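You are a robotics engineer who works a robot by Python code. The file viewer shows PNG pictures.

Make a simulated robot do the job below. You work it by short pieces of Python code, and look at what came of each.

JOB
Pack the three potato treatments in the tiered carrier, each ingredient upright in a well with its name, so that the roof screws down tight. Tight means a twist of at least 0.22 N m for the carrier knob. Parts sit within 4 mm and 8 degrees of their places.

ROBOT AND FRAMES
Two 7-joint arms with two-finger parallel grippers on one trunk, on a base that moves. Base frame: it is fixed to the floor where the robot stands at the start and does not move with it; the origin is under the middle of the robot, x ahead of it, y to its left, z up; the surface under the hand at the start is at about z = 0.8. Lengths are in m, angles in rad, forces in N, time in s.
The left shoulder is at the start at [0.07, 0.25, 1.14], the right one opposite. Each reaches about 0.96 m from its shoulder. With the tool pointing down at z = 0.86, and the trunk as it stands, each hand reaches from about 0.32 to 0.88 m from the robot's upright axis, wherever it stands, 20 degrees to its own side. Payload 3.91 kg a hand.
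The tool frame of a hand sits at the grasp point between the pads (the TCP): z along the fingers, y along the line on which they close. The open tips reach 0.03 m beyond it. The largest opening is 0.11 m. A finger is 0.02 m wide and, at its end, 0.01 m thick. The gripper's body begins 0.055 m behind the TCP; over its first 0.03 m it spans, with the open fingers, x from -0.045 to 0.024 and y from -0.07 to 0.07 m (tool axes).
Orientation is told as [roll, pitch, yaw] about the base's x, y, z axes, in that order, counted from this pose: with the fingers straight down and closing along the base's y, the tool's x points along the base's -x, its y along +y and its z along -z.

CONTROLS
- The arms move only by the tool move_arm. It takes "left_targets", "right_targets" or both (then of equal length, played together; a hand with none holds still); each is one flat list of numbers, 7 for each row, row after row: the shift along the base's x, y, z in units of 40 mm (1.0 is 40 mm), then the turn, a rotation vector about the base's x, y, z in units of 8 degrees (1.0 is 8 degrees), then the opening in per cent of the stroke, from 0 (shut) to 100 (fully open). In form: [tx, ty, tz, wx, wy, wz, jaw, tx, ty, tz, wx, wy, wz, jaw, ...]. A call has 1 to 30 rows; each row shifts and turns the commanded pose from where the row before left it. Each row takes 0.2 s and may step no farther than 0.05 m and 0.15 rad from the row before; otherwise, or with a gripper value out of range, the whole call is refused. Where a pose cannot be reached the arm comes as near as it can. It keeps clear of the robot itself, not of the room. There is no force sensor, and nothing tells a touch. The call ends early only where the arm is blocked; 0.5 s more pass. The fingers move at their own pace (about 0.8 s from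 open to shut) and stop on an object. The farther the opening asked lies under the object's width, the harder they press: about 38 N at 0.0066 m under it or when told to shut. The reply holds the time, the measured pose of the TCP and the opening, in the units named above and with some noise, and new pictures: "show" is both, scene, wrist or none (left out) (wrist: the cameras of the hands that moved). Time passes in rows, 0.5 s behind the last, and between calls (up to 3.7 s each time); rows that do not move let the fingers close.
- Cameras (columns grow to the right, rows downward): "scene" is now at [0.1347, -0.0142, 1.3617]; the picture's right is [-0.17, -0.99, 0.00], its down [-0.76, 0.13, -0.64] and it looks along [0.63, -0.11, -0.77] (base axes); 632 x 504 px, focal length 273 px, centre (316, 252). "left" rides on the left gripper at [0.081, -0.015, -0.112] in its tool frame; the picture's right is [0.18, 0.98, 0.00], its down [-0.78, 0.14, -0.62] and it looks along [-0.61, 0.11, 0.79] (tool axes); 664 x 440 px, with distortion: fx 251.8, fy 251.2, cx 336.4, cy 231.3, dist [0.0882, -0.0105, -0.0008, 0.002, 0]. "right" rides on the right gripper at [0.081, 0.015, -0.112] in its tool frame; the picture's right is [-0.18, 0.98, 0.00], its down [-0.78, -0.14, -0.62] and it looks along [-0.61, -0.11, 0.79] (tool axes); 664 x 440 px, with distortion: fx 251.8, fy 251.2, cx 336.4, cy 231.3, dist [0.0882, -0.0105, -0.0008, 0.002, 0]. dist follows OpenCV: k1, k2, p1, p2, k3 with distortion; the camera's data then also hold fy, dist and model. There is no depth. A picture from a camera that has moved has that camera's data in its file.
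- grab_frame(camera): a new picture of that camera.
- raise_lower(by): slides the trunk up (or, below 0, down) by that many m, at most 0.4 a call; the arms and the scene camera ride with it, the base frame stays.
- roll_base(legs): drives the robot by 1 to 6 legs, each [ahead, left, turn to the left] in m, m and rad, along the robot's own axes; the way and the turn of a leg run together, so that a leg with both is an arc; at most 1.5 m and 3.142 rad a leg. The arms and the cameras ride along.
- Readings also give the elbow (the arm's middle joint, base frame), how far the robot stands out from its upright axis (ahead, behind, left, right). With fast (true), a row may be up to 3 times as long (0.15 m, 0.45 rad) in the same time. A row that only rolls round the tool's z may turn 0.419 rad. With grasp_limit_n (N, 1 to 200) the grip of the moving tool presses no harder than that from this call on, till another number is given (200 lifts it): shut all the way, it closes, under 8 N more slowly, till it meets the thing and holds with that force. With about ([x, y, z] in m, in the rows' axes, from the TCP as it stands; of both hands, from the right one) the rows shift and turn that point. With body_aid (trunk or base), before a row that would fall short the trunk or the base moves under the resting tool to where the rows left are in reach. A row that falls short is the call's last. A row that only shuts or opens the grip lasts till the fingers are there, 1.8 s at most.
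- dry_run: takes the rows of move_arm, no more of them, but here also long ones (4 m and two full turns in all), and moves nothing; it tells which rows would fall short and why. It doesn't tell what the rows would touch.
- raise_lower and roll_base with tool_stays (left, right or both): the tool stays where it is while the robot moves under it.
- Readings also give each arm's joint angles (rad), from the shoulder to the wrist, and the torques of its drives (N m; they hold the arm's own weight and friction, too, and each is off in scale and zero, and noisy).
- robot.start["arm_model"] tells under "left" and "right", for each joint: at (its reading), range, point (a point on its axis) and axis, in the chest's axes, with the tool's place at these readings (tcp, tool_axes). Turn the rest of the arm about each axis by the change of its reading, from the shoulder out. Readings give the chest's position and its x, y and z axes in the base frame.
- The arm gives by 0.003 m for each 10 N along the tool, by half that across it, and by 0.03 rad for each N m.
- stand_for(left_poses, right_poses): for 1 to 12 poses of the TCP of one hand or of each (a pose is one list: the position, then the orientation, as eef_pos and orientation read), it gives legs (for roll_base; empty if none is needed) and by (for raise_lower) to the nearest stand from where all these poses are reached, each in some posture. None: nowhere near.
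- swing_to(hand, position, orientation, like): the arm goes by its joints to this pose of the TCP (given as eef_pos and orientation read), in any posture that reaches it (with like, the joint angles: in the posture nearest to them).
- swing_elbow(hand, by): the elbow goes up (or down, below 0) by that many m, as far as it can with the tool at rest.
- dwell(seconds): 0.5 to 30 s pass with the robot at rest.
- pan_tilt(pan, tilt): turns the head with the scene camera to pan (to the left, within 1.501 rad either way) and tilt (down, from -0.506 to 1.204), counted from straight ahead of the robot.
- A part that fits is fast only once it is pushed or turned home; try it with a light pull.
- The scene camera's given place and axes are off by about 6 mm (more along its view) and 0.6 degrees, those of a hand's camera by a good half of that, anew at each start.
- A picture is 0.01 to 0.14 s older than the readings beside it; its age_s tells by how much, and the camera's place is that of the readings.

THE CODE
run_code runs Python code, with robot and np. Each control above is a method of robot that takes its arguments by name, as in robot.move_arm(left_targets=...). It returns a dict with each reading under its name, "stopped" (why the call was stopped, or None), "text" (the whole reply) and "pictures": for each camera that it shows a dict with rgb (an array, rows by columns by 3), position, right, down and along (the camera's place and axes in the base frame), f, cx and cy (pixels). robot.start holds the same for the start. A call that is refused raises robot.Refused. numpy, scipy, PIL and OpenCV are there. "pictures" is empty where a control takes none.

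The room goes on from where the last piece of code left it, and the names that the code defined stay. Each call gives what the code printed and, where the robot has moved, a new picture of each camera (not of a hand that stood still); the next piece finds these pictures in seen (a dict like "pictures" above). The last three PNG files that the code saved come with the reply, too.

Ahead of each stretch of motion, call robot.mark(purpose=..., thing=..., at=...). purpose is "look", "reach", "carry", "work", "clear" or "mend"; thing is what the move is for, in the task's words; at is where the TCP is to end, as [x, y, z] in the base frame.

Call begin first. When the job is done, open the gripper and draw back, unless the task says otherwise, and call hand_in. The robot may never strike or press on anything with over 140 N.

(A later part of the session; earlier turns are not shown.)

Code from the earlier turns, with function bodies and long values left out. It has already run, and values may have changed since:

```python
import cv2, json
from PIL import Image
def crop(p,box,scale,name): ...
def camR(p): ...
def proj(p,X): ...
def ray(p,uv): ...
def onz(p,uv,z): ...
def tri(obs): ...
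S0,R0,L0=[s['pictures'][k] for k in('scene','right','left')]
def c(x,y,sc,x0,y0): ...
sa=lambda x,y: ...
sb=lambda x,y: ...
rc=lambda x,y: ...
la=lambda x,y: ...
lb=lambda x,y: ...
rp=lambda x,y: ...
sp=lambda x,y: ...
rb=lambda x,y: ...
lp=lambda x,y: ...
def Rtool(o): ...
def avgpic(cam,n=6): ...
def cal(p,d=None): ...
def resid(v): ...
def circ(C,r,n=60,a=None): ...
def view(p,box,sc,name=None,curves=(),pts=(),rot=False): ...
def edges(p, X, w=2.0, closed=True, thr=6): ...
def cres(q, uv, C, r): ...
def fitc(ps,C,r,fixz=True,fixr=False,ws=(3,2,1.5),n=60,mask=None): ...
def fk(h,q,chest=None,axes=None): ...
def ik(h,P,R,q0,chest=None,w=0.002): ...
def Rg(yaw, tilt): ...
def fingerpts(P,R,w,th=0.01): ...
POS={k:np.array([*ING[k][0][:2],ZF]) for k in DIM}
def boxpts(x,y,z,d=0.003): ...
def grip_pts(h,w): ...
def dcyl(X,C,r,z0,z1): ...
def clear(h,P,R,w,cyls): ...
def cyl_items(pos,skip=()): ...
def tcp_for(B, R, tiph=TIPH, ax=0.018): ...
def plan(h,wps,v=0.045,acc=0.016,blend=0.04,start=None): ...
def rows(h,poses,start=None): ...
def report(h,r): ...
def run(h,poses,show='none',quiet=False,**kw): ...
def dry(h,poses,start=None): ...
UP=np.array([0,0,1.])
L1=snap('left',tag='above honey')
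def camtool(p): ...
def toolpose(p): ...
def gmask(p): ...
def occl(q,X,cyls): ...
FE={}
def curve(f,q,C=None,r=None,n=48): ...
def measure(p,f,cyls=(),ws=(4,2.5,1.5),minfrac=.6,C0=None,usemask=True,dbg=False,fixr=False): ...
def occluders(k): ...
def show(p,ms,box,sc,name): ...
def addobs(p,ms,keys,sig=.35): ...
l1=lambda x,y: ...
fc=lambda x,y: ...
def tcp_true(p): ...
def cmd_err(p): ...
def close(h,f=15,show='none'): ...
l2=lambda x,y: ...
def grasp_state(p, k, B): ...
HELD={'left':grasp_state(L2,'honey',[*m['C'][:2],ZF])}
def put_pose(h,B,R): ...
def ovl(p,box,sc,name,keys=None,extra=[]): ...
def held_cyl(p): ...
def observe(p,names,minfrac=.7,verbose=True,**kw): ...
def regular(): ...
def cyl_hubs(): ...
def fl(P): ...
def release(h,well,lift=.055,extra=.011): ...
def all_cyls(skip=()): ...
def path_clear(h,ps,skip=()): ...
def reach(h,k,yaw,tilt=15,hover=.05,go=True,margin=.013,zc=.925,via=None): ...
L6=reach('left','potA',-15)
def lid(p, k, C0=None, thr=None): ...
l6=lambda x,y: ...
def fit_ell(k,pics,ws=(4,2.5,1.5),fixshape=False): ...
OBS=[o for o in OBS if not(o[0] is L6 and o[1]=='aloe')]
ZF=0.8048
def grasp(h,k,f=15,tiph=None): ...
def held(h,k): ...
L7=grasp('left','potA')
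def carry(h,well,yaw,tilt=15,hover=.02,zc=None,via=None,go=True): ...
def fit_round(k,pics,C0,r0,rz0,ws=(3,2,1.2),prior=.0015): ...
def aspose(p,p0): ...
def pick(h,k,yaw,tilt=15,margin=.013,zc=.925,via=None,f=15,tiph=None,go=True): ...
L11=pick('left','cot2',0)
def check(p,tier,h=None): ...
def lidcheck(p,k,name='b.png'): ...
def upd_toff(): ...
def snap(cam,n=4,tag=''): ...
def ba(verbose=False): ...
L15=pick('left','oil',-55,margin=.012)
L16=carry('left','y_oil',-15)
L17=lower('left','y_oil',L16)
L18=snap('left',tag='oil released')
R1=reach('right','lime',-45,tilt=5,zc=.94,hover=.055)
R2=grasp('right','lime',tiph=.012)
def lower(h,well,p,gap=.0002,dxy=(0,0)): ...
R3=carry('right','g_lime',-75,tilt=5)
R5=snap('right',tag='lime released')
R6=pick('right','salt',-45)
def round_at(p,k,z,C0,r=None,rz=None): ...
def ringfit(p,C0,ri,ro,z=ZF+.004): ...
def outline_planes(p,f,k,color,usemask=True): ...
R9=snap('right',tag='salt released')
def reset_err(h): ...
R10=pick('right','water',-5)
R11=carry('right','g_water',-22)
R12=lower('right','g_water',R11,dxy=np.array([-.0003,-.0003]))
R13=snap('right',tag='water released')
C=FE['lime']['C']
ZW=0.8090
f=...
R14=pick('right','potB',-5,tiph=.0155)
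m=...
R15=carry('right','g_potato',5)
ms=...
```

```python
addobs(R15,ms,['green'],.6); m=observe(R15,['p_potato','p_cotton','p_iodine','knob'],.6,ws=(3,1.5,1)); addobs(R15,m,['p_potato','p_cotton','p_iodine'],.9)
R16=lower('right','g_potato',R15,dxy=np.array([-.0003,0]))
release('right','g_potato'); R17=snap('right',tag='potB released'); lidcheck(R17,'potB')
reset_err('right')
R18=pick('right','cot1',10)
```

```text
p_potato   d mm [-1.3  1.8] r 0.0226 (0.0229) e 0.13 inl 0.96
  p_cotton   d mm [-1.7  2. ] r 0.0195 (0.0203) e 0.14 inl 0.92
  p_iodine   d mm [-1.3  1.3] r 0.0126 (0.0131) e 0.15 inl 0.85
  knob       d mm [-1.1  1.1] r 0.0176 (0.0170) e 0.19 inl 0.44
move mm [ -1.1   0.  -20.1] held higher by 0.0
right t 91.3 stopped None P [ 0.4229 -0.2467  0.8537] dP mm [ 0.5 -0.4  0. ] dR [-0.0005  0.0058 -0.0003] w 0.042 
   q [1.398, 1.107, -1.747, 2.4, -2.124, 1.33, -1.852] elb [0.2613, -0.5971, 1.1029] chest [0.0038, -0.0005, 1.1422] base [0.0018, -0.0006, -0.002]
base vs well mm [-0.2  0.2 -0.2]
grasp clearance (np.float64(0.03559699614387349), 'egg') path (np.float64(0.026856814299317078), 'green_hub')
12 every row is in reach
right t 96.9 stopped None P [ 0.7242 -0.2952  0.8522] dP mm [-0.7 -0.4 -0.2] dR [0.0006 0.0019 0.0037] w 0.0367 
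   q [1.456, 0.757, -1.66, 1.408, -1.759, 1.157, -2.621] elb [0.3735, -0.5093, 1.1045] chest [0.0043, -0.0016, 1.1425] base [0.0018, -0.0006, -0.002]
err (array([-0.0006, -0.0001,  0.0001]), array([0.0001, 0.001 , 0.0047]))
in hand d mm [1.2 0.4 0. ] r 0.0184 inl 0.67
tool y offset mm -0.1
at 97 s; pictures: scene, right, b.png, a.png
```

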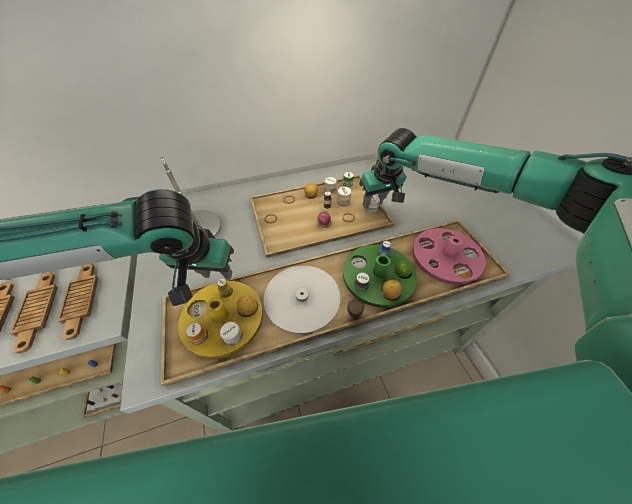

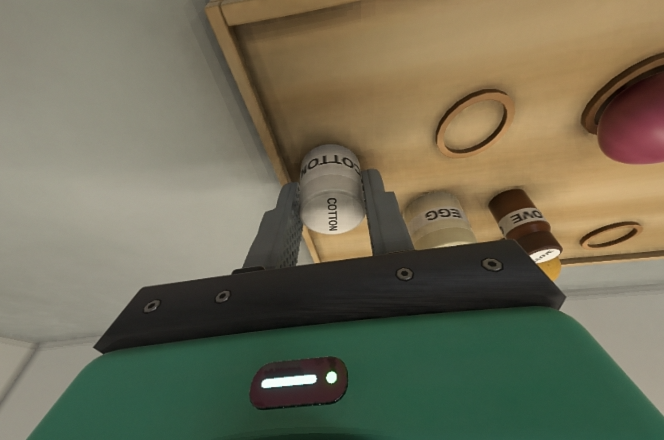

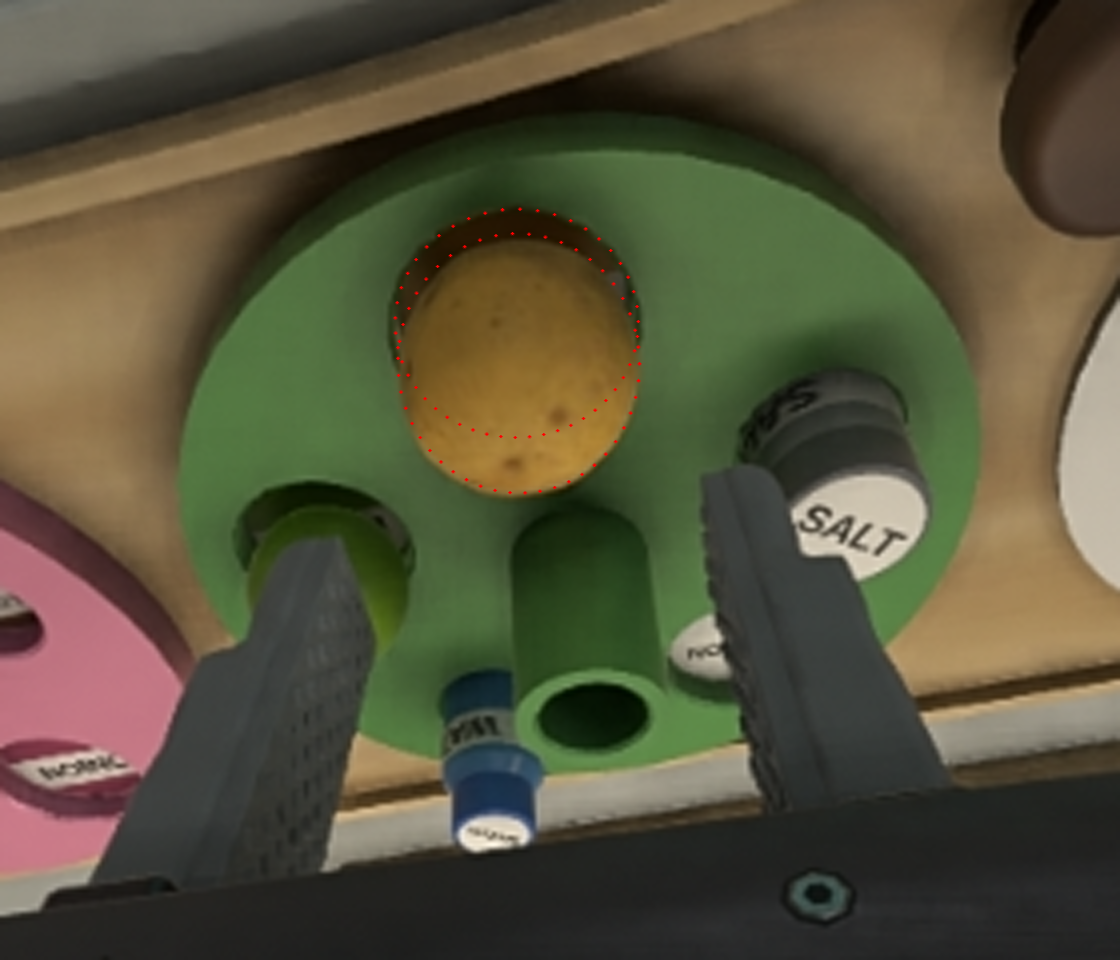

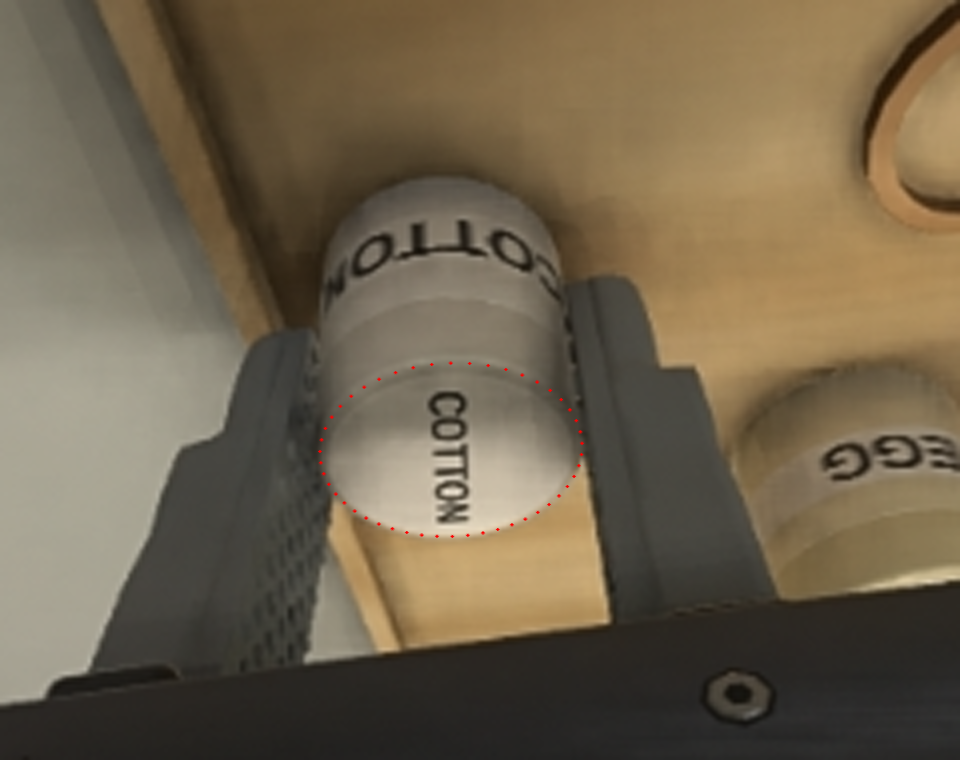

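```python
Pt,Rt=tcp_true(R18); B=Pt+Rt@HELD['right']['b']
view(R18,(285,130,385,245),7,'c.png',[circ(B+UP*.0018,.0186,40)])
m=observe(R17,['green','green_hub'],.5,ws=(3,1.5,1)); addobs(R17,m,list(m),.6)
reset_err('right')
R19=carry('right','g_cotton',38)
if R19: ms=check(R19,'green')
```

```text
green      d mm [ 0.7 -0.3] r 0.0900 (0.0900) e 0.12 inl 0.68
put clearance (np.float64(0.013110934640116199), 'water') load on way 0.0238 hand on way (np.float64(0.020661789903982885), 'water')
11 every row is in reach
right t 99.6 stopped None P [ 0.5248 -0.1987  0.8754] dP mm [-1.1  0.8 -0.8] dR [-0.0054  0.0006 -0.0013] w 0.0369 
   q [1.468, 0.932, -1.677, 2.094, -1.861, 1.215, -2.595] elb [0.3248, -0.5604, 1.1173] chest [0.0039, -0.0005, 1.1419] base [0.0018, -0.0006, -0.002]
err (array([-0.0014,  0.0002, -0.0005]), array([-0.0042,  0.0006, -0.0007]))
  green_hub  d mm [-0.1 -0. ] r 0.0164 (0.0165) e 0.12 inl 0.75
at 100 s; pictures: scene, right, c.png, a.png
```

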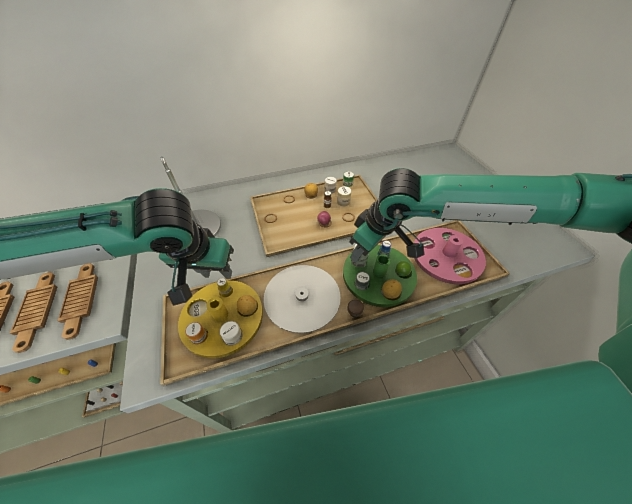

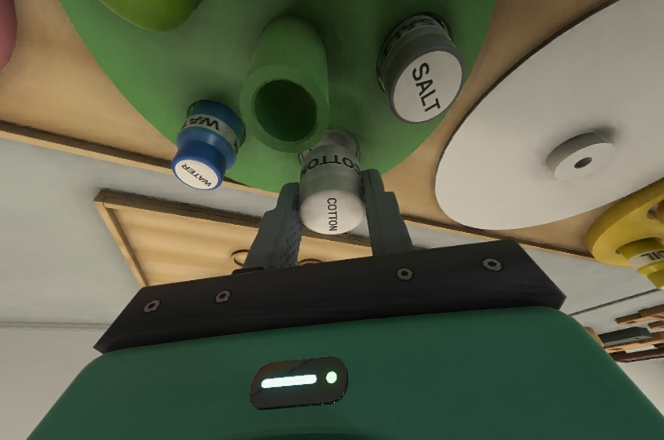

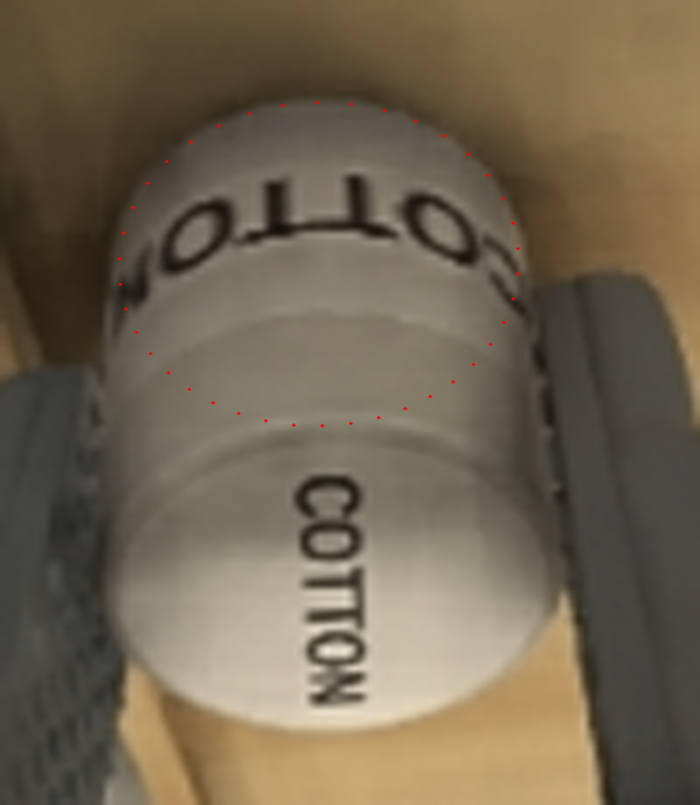

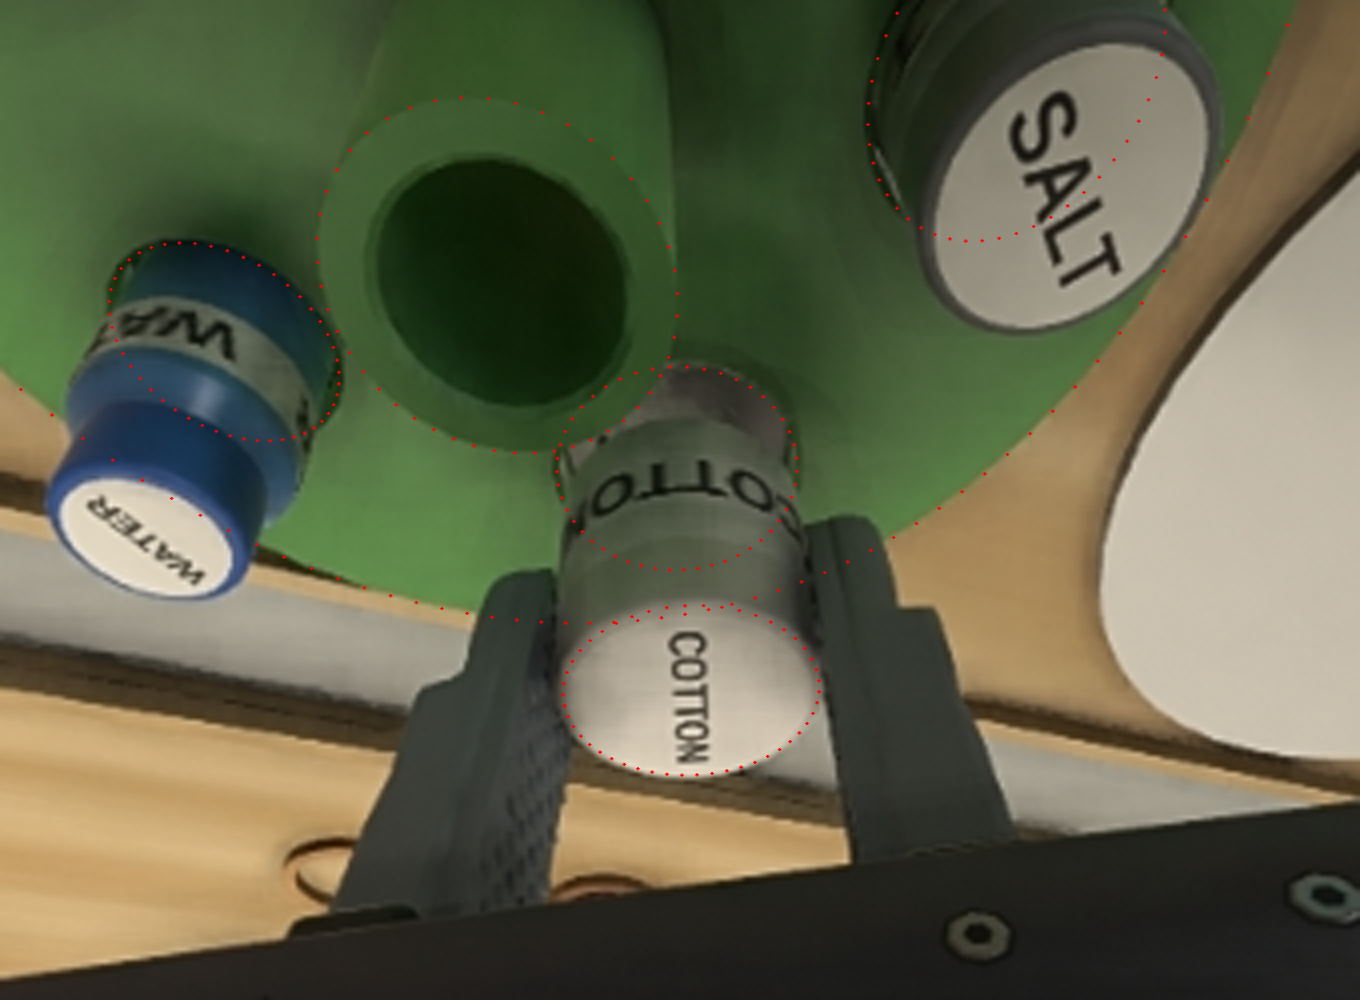

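```python
addobs(R19,ms,['green_hub'],.6); m=observe(R19,['roof_hub'],.6,ws=(3,1.5,1)); addobs(R19,m,list(m),.6)
R20=lower('right','g_cotton',R19)
release('right','g_cotton'); R21=snap('right',tag='cot1 released'); lidcheck(R21,'cot1')
C=FE['onion']['C']; ims=[]
for p in(L11,L15,R13,R18,R2,R11):
    u=proj(cal(p),[C[0],C[1],ZF+.008])[0]; b=(u[0]-48,u[1]-42,u[0]+48,u[1]+42)
    im=view(p,b,5,None,[circ([C[0]-.003,C[1]-.002,z],.0187,60) for z in(ZF+.0005,ZF+.004)])
    o=np.zeros((420,480,3),np.uint8); o[:im.shape[0],:im.shape[1]]=im[:420,:480]; ims.append(o)
Image.fromarray(np.vstack([np.hstack(ims[:3]),np.hstack(ims[3:])])).save('c.png')
```

```text
roof_hub   d mm [-0.5 -0.5] r 0.0149 (0.0150) e 0.12 inl 0.65
move mm [  0.3  -0.5 -18.9] held higher by 0.0
right t 100.6 stopped None P [ 0.526 -0.2    0.857] dP mm [-0.2  0.  -0.4] dR [-0.0054  0.0006 -0.0013] w 0.0369 
   q [1.463, 0.927, -1.719, 2.08, -1.887, 1.175, -2.592] elb [0.3249, -0.5563, 1.1096] chest [0.0046, -0.0003, 1.1392] base [0.0018, -0.0006, -0.002]
base vs well mm [ 0.6 -0.4  0.2]
cot1 lid vs expected mm [-0.  -1.4  0. ] r 0.0185 inl 1.00
at 102 s; pictures: scene, right, b.png, c.png
```

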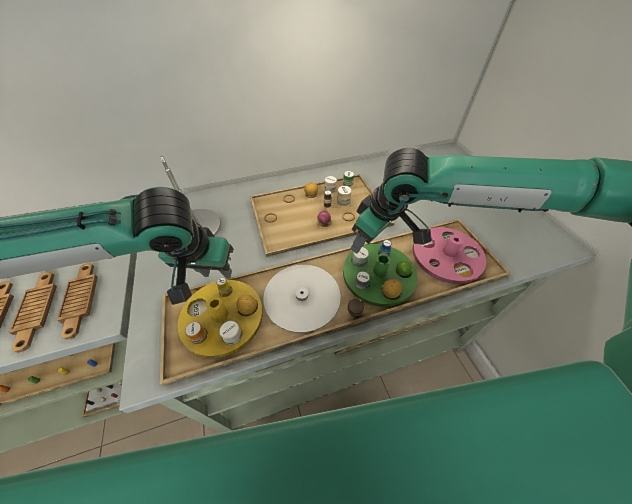

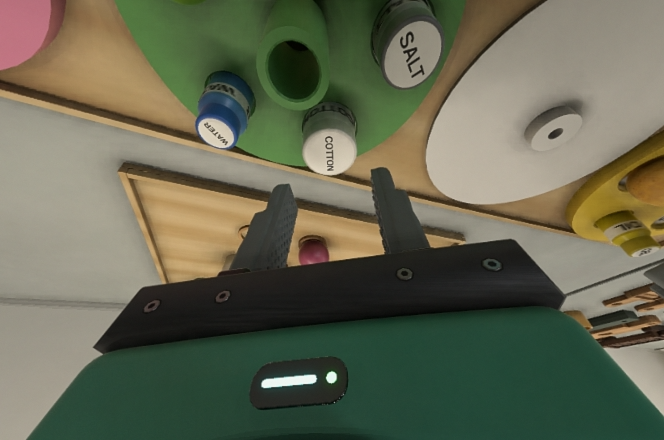

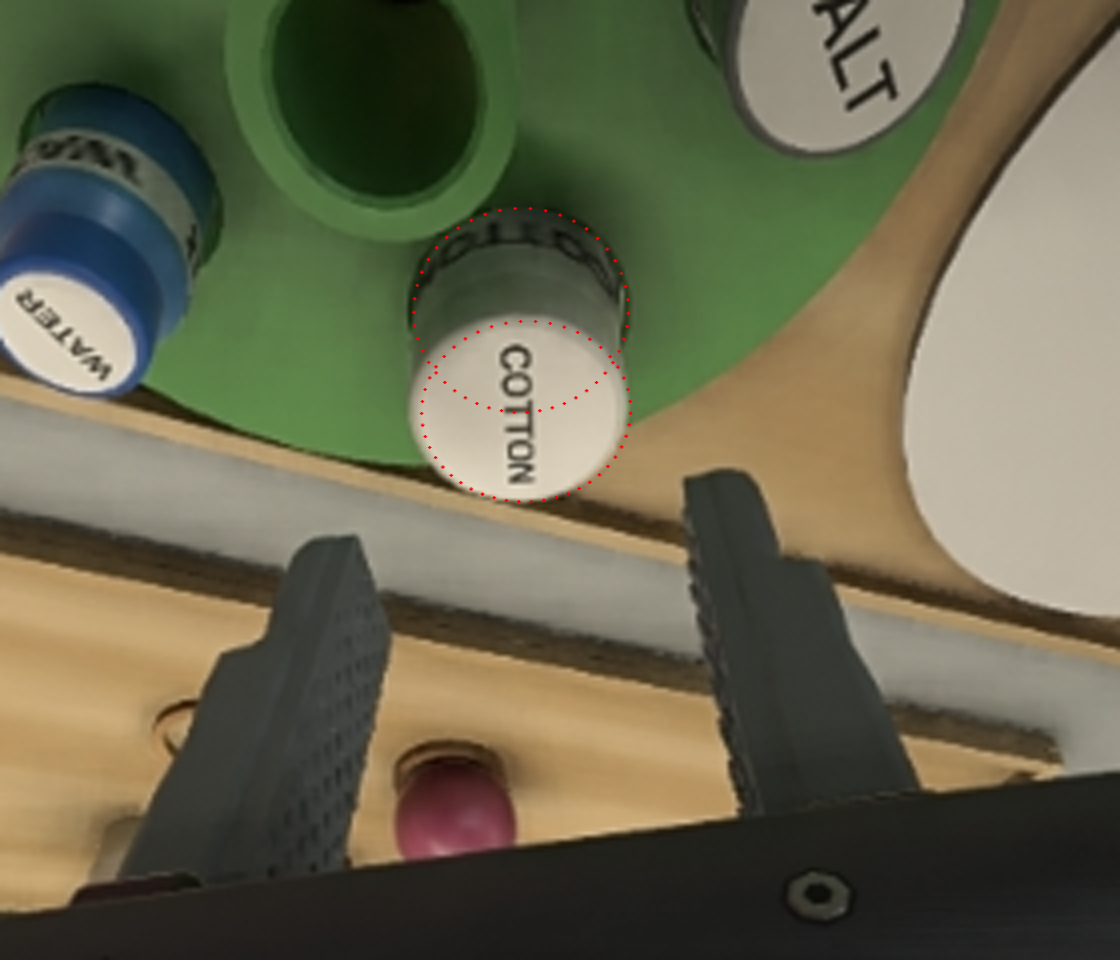

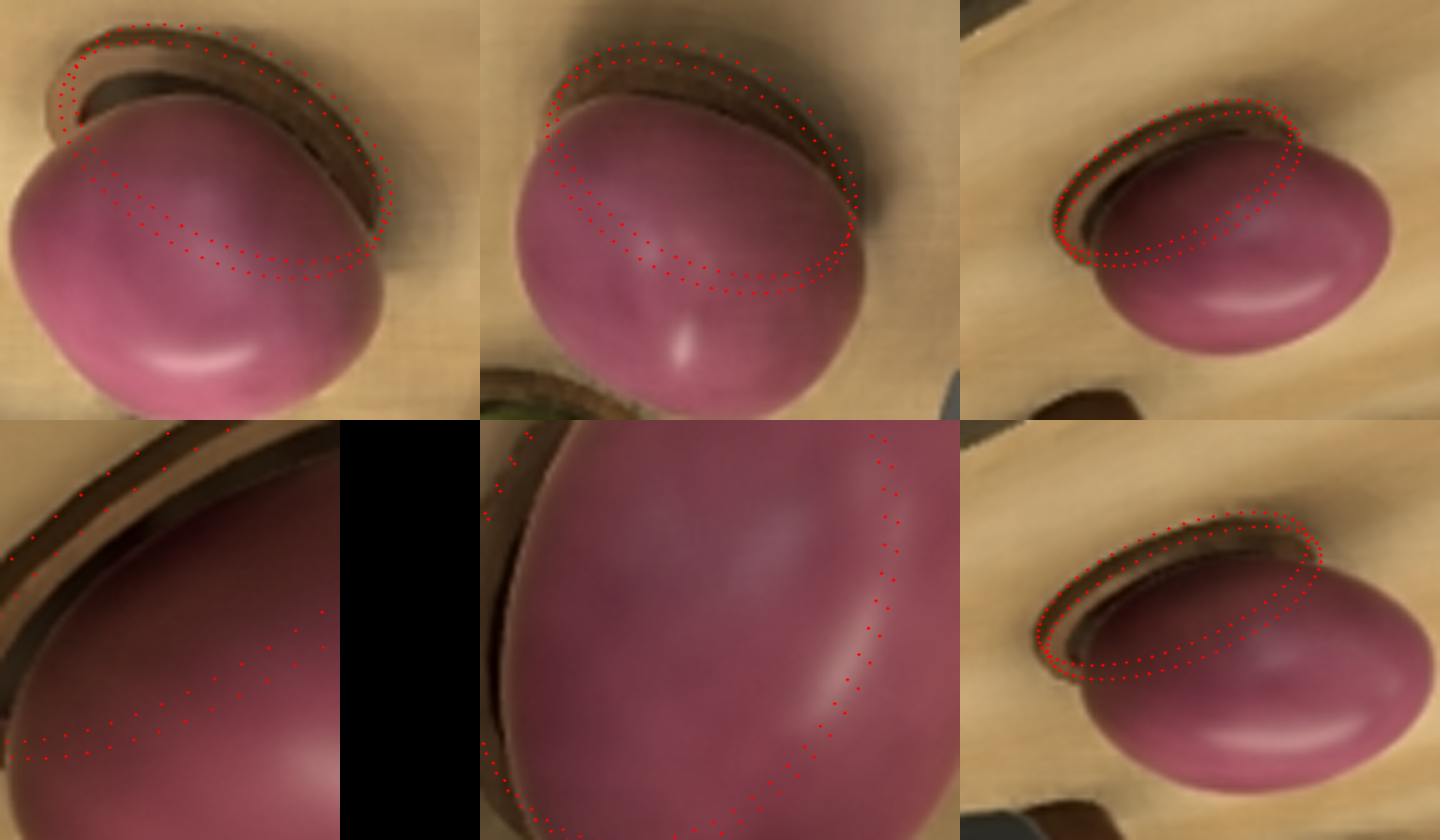

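```python
reset_err('right')
R22=pick('right','onion',30,tilt=-4,tiph=.0125)
```

```text
grasp clearance (np.float64(0.02655539125825869), 'iodine') path (np.float64(0.02655539125825869), 'iodine')
10 every row is in reach
right t 105.4 stopped None P [ 0.6962 -0.1355  0.8458] dP mm [-0.7  0.8 -1. ] dR [-0.0028  0.0009  0.0005] w 0.038 
   q [1.471, 0.394, -1.693, 1.222, -1.585, 1.457, -2.833] elb [0.446, -0.3833, 1.107] chest [0.0051, 0.0006, 1.1452] base [0.0018, -0.0006, -0.002]
err (array([-0.0003, -0.    , -0.0006]), array([-0.0039,  0.0009,  0.0003]))
tool y offset mm 0.2
at 105 s; pictures: scene, right, a.png
```

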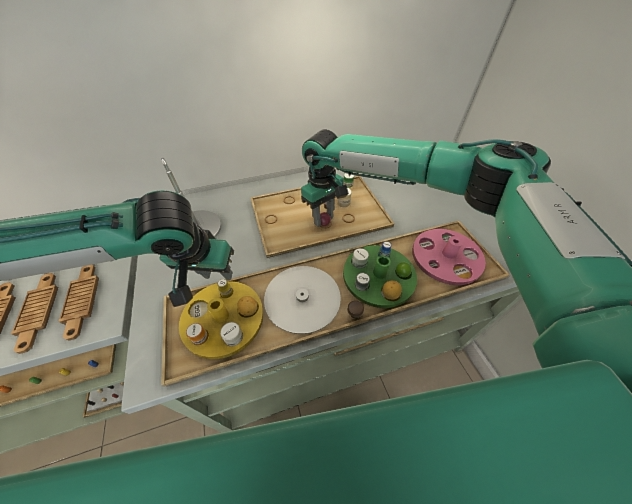

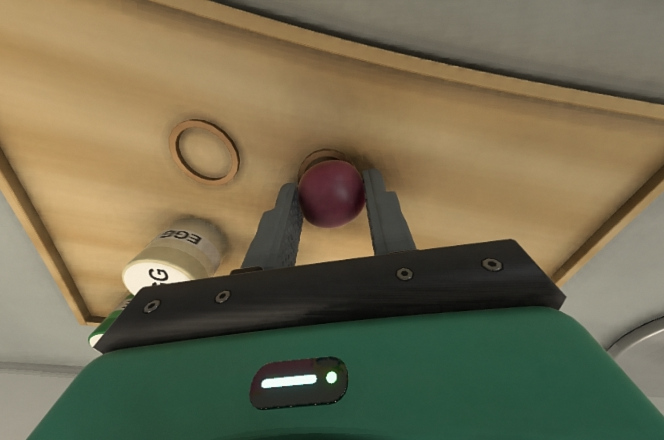

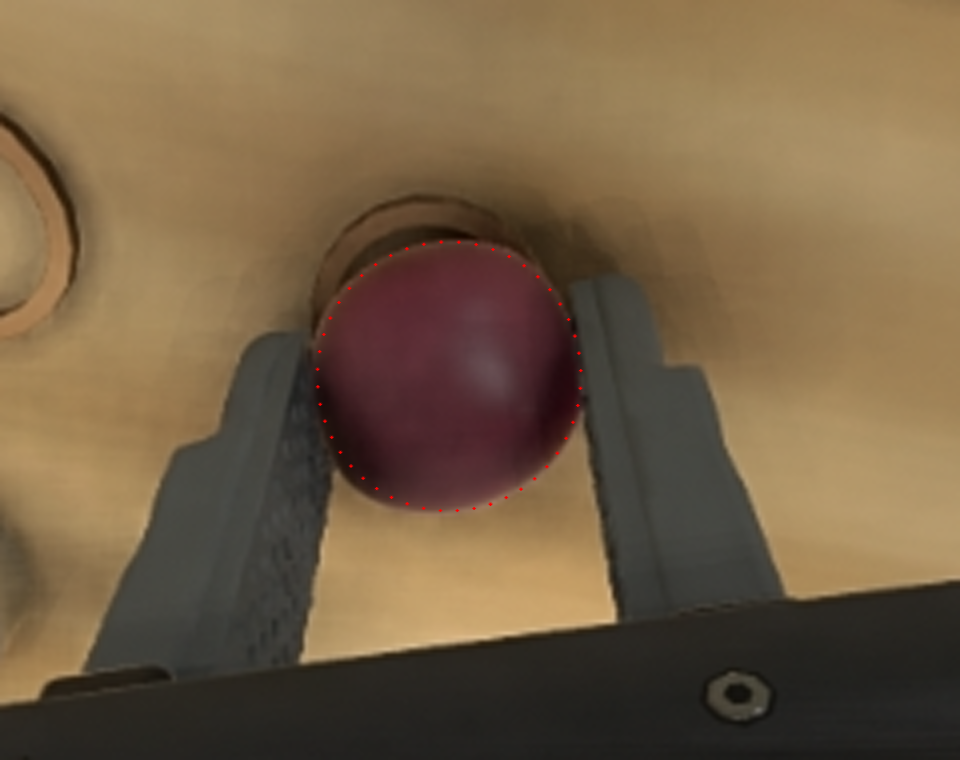

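```python
Rp=Rg(30,7); hc=FE['onion']['C'][2]-ZF+.0003
HELD['right']['b']=HELD['right']['c']-Rp.T@UP*hc
reset_err('right')
R23=carry('right','p_onion',30,tilt=7)
if R23: ms=check(R23,'pink')
```

```text
put clearance (np.float64(0.02627709509774292), 'pink_hub') load on way 0.0230 hand on way (np.float64(0.02779912826795148), 'pink_hub')
13 every row is in reach
right t 108.4 stopped None P [ 0.5562 -0.3971  0.8703] dP mm [-0.5 -1.8 -0.1] dR [-0.0002  0.0024  0.0025] w 0.0381 
   q [1.47, 1.196, -1.669, 1.85, -1.681, 1.276, -2.998] elb [0.2335, -0.615, 1.1243] chest [0.0042, -0.0012, 1.1458] base [0.0018, -0.0006, -0.002]
err (array([-0.0003, -0.0011, -0.0001]), array([-0.    ,  0.0021,  0.0022]))
  pink_hub   d mm [ 0.3 -1. ] r 0.0165 (0.0165) e 0.10 inl 0.88
  p_cotton   d mm [0.5 0.2] r 0.0197 (0.0203) e 0.24 inl 0.27
  p_aloe     d mm [-0.5 -0.8] r 0.0183 (0.0185) e 0.12 inl 0.75
  p_onion    d mm [ 1.4 -0.2] r 0.0223 (0.0211) e 0.25 inl 0.40
  p_iodine   d mm [-0.  -0.9] r 0.0129 (0.0131) e 0.12 inl 0.94
at 108 s; pictures: scene, right, a.png
```

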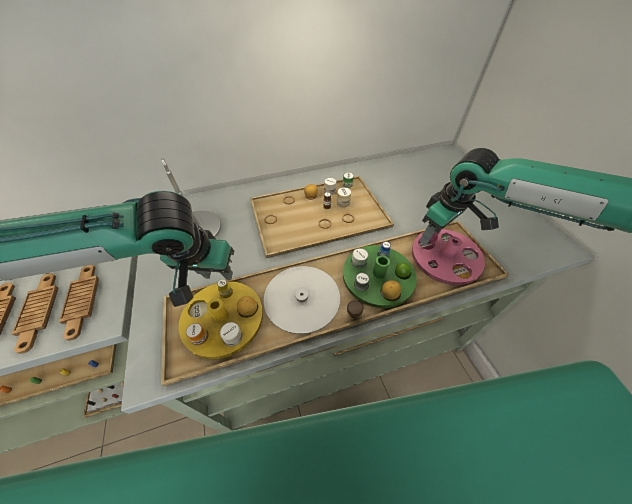

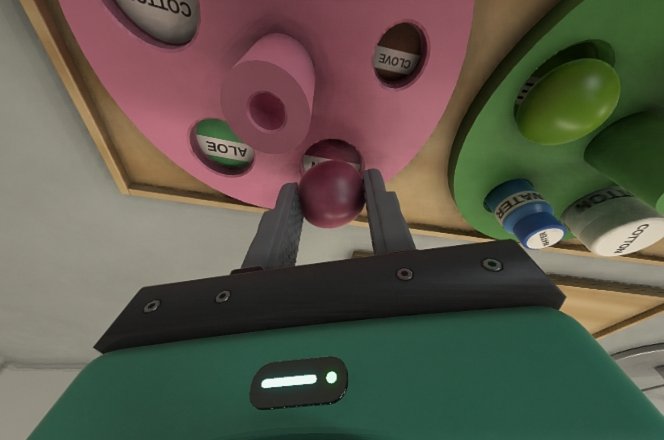

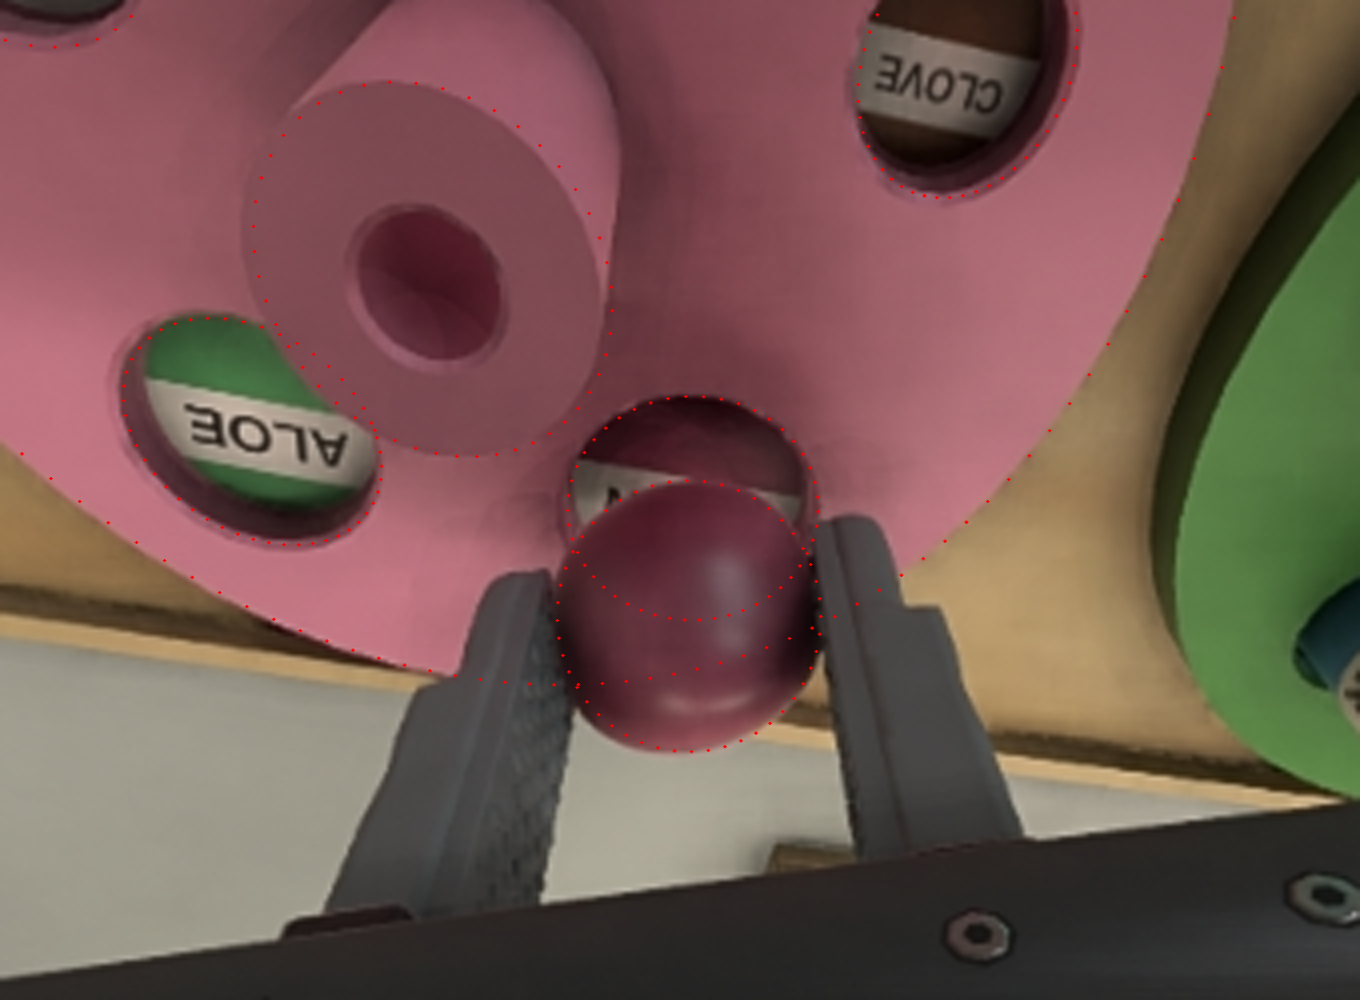

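```python
addobs(R23,ms,['pink_hub'],.6); addobs(R23,ms,['p_aloe','p_iodine'],1.0)
R24=lower('right','p_onion',R23,dxy=np.array([.0002,-.0007]))
release('right','p_onion',lift=.06); R25=snap('right',tag='onion released'); lidcheck(R25,'onion')
m=round_at(R25,'onion',ZW+hc,FE['p_onion']['C']); print('onion in well',np.round((m['C']-FE['p_onion']['C'])*1000,1),m['r'],m['inl'])
m=observe(R25,['pink_hub','p_aloe','p_iodine','p_cotton','pink'],.6,ws=(3,1.5,1)); addobs(R25,m,list(m),.8)
```

```text
move mm [ -0.4   0.1 -19.3] held higher by 0.1
right t 109.5 stopped None P [ 0.555  -0.396   0.8521] dP mm [-1.3 -0.7  1. ] dR [-0.0019  0.0014  0.0023] w 0.0381 
   q [1.436, 1.19, -1.679, 1.84, -1.703, 1.241, -2.997] elb [0.235, -0.6156, 1.1225] chest [0.0041, -0.0012, 1.1458] base [0.0018, -0.0006, -0.002]
base vs well mm [-0.3 -0.5  1. ]
onion in well [-1.9 -0.6  8. ] 0.022156530459464256 0.5625
  pink_hub   d mm [-0.9 -0.4] r 0.0164 (0.0165) e 0.09 inl 0.46
  p_aloe     d mm [-1.7 -0.1] r 0.0183 (0.0185) e 0.10 inl 0.75
  p_iodine   d mm [-1.  -0.5] r 0.0128 (0.0131) e 0.12 inl 0.96
at 111 s; pictures: scene, right, b.png
```

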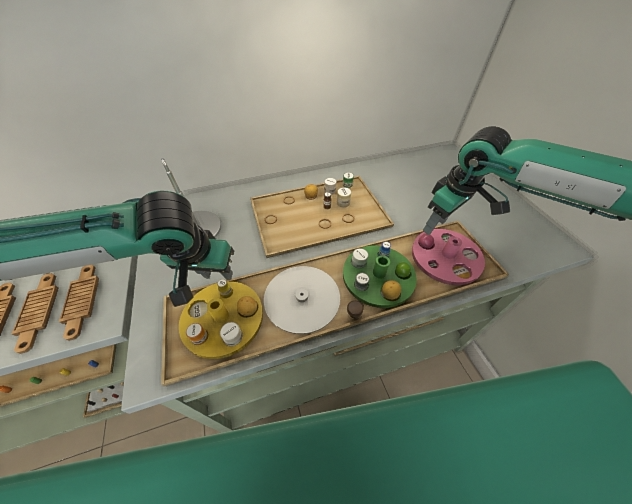

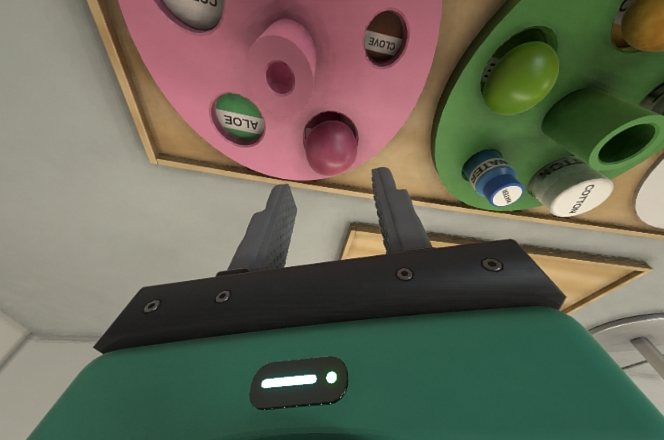

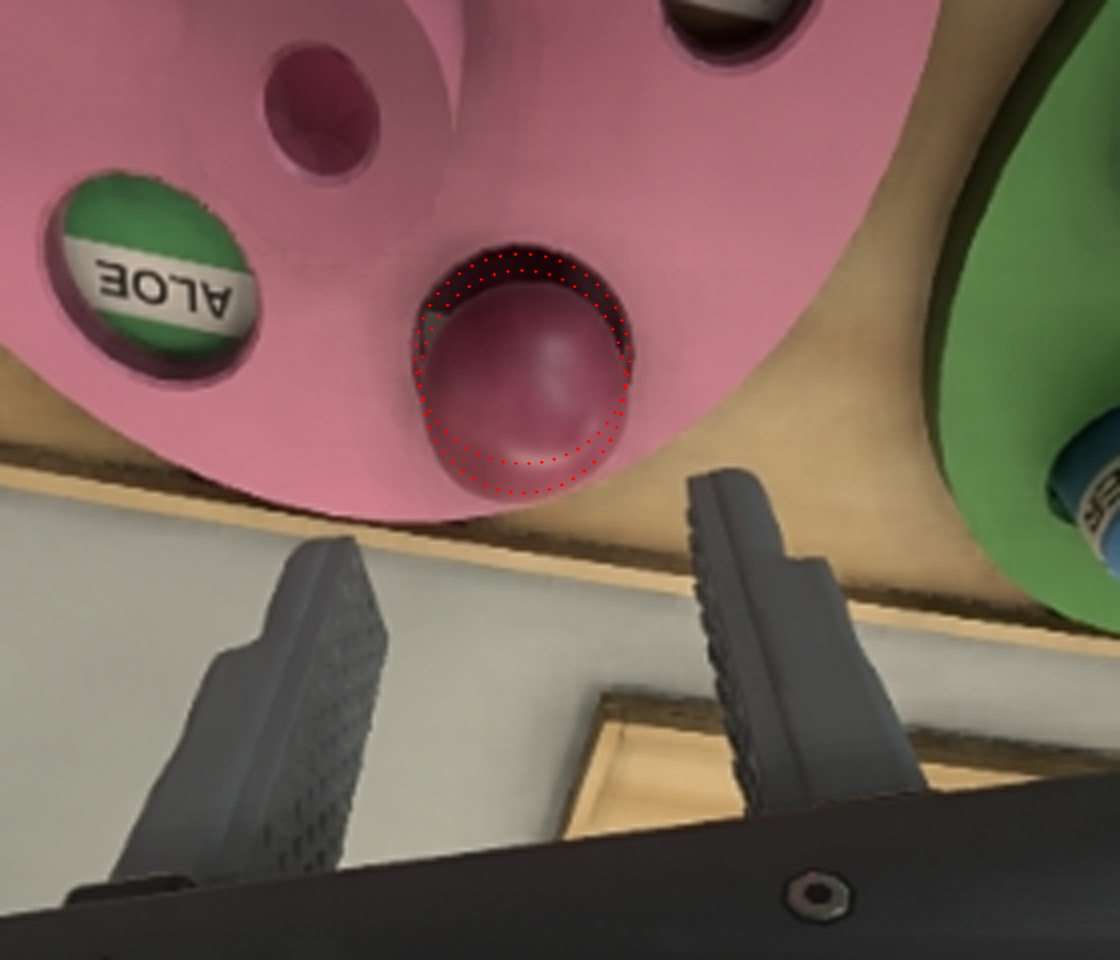

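```python
def ortho(p,C,half=.027,n=300,up=UP):
    # resample a virtual view centred on C, world up pointing up
    q=cal(p); d=np.array(C)-q['position']; d/=np.linalg.norm(d); e1=np.cross(d,up); e1/=np.linalg.norm(e1); e2=np.cross(e1,d)
    g=np.linspace(-half,half,n); X=np.array(C)+g[None,:,None]*e1-g[:,None,None]*e2
    uv=proj(q,X.reshape(-1,3)).reshape(n,n,2)-.5
    im=cv2.remap(p['rgb'],uv[...,0].astype(np.float32),uv[...,1].astype(np.float32),cv2.INTER_CUBIC)
    return im,d,e1,e2
def sheet(ps,C,name,r=.0185,cols=5,**kw):
    ims=[]
    for p in ps:
        im,d,e1,e2=ortho(p,C,**kw); im=im.copy(); n=im.shape[0]
        if r: cv2.circle(im,(n//2,n//2),int(r/kw.get('half',.027)*n/2),(255,255,255),1,cv2.LINE_AA)
        cv2.putText(im,'az %.0f el %.0f'%(np.degrees(np.arctan2(d[1],d[0])),np.degrees(np.arcsin(-d[2]))),(4,14),0,.5,(255,255,0),1); ims.append(im)
    while len(ims)%cols: ims.append(0*ims[0])
    Image.fromarray(np.vstack([np.hstack(ims[i:i+cols]) for i in range(0,len(ims),cols)])).save(name)
sheet([L0,L1,L6,L11,L15,L16,L17,L18,R1,R2],FE['lime']['C'],'a.png')
sheet([L1,L6,L7,L11,L15,R2,R6,R11,R13,R22],FE['onion']['C'],'b.png',r=.0197)
sheet([R5,R11,R12,R13,R23,R24,R25,R17,R9,R21],FE['g_lime']['C']+[.004,.001,.0095],'c.png')
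```

```text
at 111 s; pictures: a.png, b.png, c.png
```

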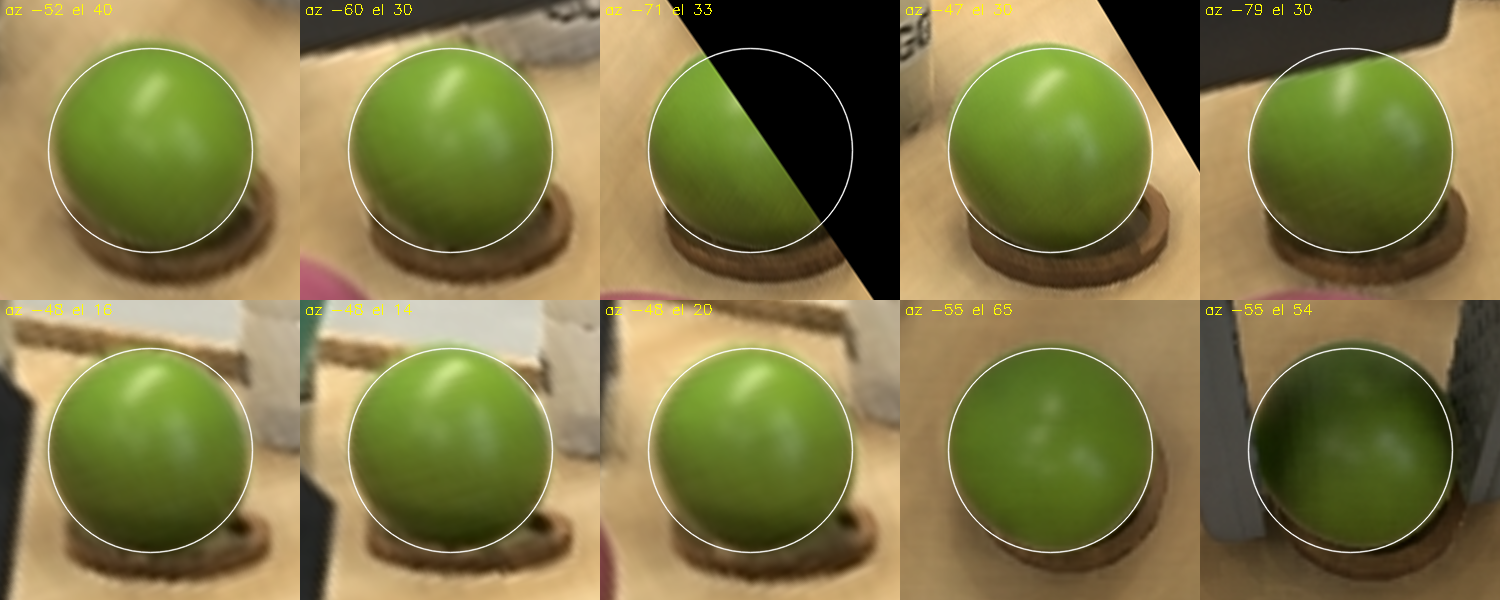

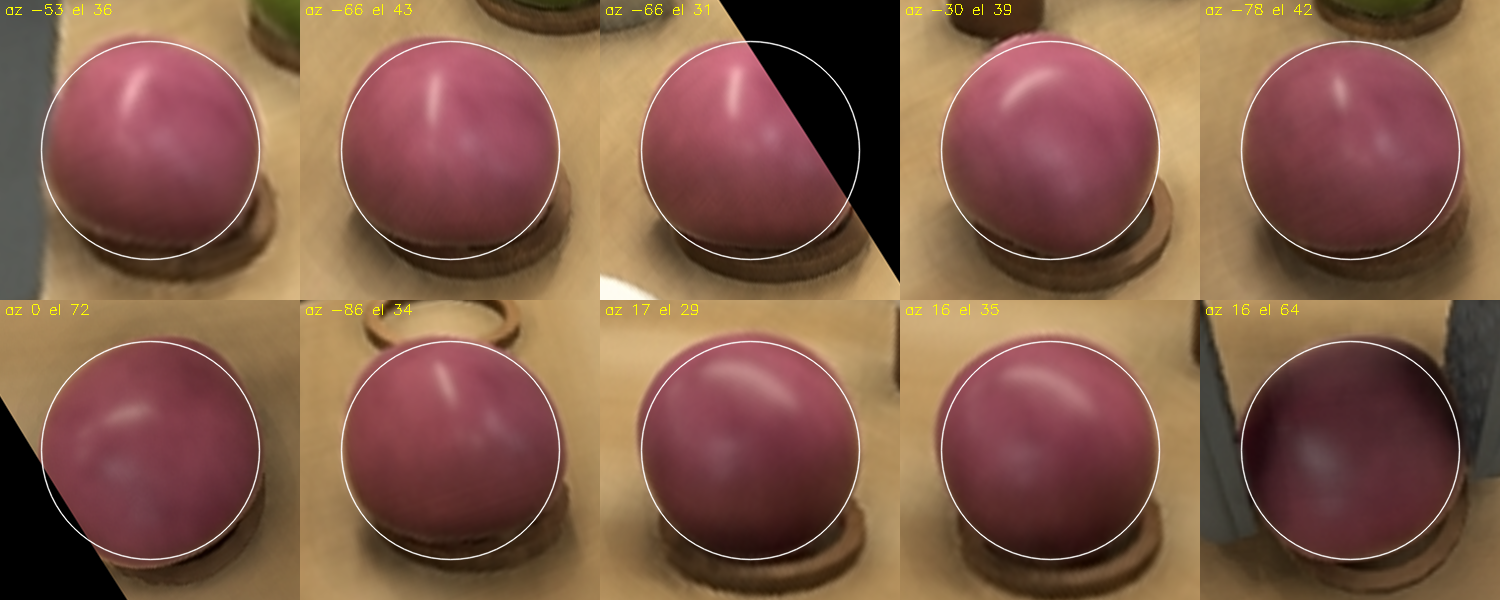

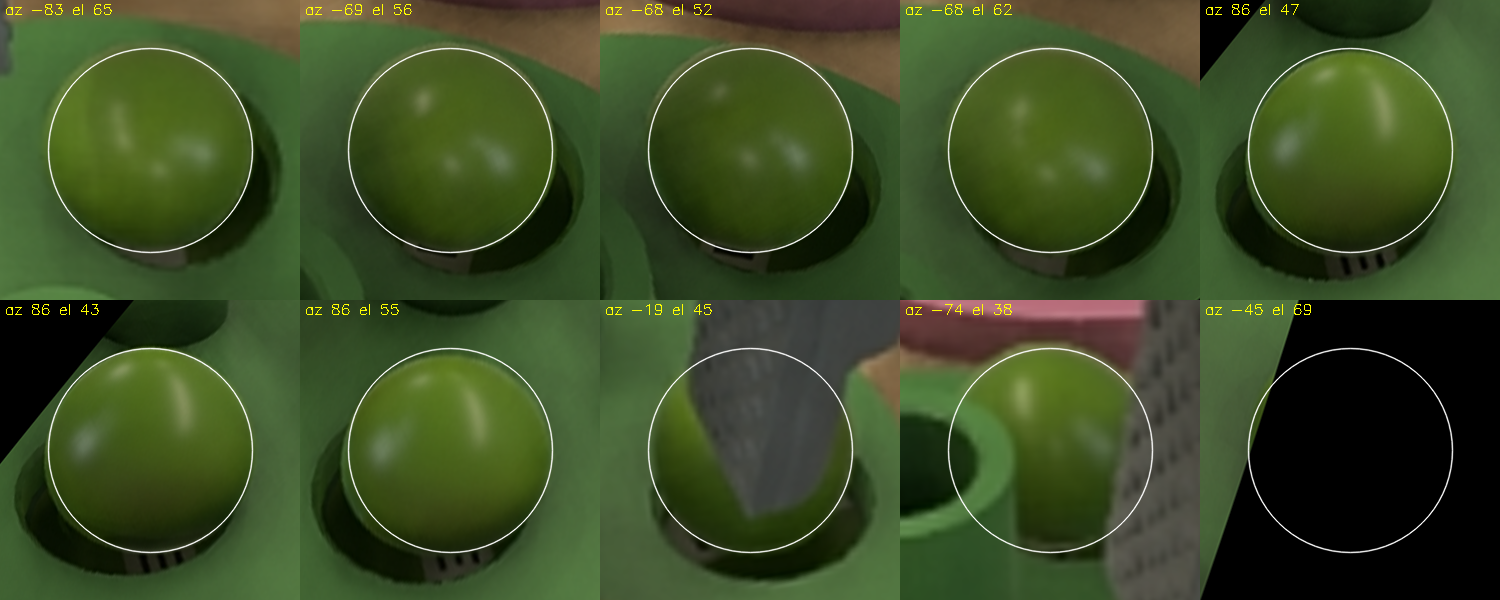

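```python
ba(['green','pink','green_hub']); regular()
Cl=FE['g_lime']['C']+[.0038,.0008,.0095]; ims=[]
for p in(R5,R11,R13,R23,R24,R25):
    q=cal(p); u=proj(q,Cl-[.002,0,.004])[0]; hw=np.linalg.norm(proj(q,Cl+[.031,0,0])[0]-proj(q,Cl)[0])
    im,d,e1,e2=ortho(p,Cl,half=.03,n=500); im=np.clip(im.astype(float)*1.7,0,255).astype(np.uint8)
    def to(X):
        D=X-q['position']; t=((Cl-q['position'])@d)/(D@d); Y=q['position']+D*t[:,None]-Cl
        return np.stack([250+Y@e1/.03*250,250-Y@e2/.03*250],1)
    for X,col in((circ(FE['g_lime']['C'],.0209,70),(255,0,0)),(curve(dict(C=Cl,r=.0183,asp=1.02,kind='ell'),q,n=60),(255,255,255))):
        for a in to(X): cv2.circle(im,(int(a[0]*16),int(a[1]*16)),18,col,-1,cv2.LINE_AA,4)
    cv2.putText(im,'az %.0f'%np.degrees(np.arctan2(d[1],d[0])),(4,14),0,.5,(255,255,0),1); ims.append(im)
Image.fromarray(np.vstack([np.hstack(ims[:3]),np.hstack(ims[3:])])).save('a.png')
_=view(R3,(290,130,380,200),12,'b.png',[circ(FE['g_lime']['C']+[.0005,.001,0],.0209,70)])
```

```text
scene [ 0.0024 -0.0008 -0.0107 -0.0041 -0.0006  0.0001] sd [0.0017 0.0014 0.0009 0.0021 0.0023 0.0013]
left [ 0.002  -0.0025 -0.0031  0.0019  0.0023 -0.0046] sd [0.0004 0.0006 0.0006 0.0017 0.0015 0.0012]
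right [ 0.0026  0.0026  0.0047 -0.0009 -0.0027  0.0012] sd [0.0003 0.0006 0.0005 0.0015 0.0012 0.001 ]
tool shift {'left': array([-0.0001, -0.    , -0.0002]), 'right': array([-0.0001, -0.0002,  0.    ])} finger [-0.0004  0.001  -0.0003] rms 0.46
green      [ 0.4869 -0.2381  0.819 ] [0.3 0.3 0.7]
green_hub  [ 0.4868 -0.238   0.8678] [0.3 0.3 0.7]
pink       [ 0.5155 -0.4363  0.8188] [0.4 0.4 0.7]
outliers [('above honey', 'tray_nl', array([1.1, 3. ])), ('cot2 held', 'tray_nl', array([ 1.1, -2.5]))]
green [ 0.4869 -0.2381  0.819 ] rho 0.0589 phase -171.9 [0.4 0.4 0.6 0.4]
pink [ 0.5155 -0.4363  0.8188] rho 0.0589 phase -171.9 [0.7 1.3 0.6 1.1 0.7]
yellow [0.4365 0.1438 0.819 ] rho 0.0591 phase -81.6 [0.1 0.2 0.2 0.2 0.4]
at 111 s; pictures: a.png, b.png
```

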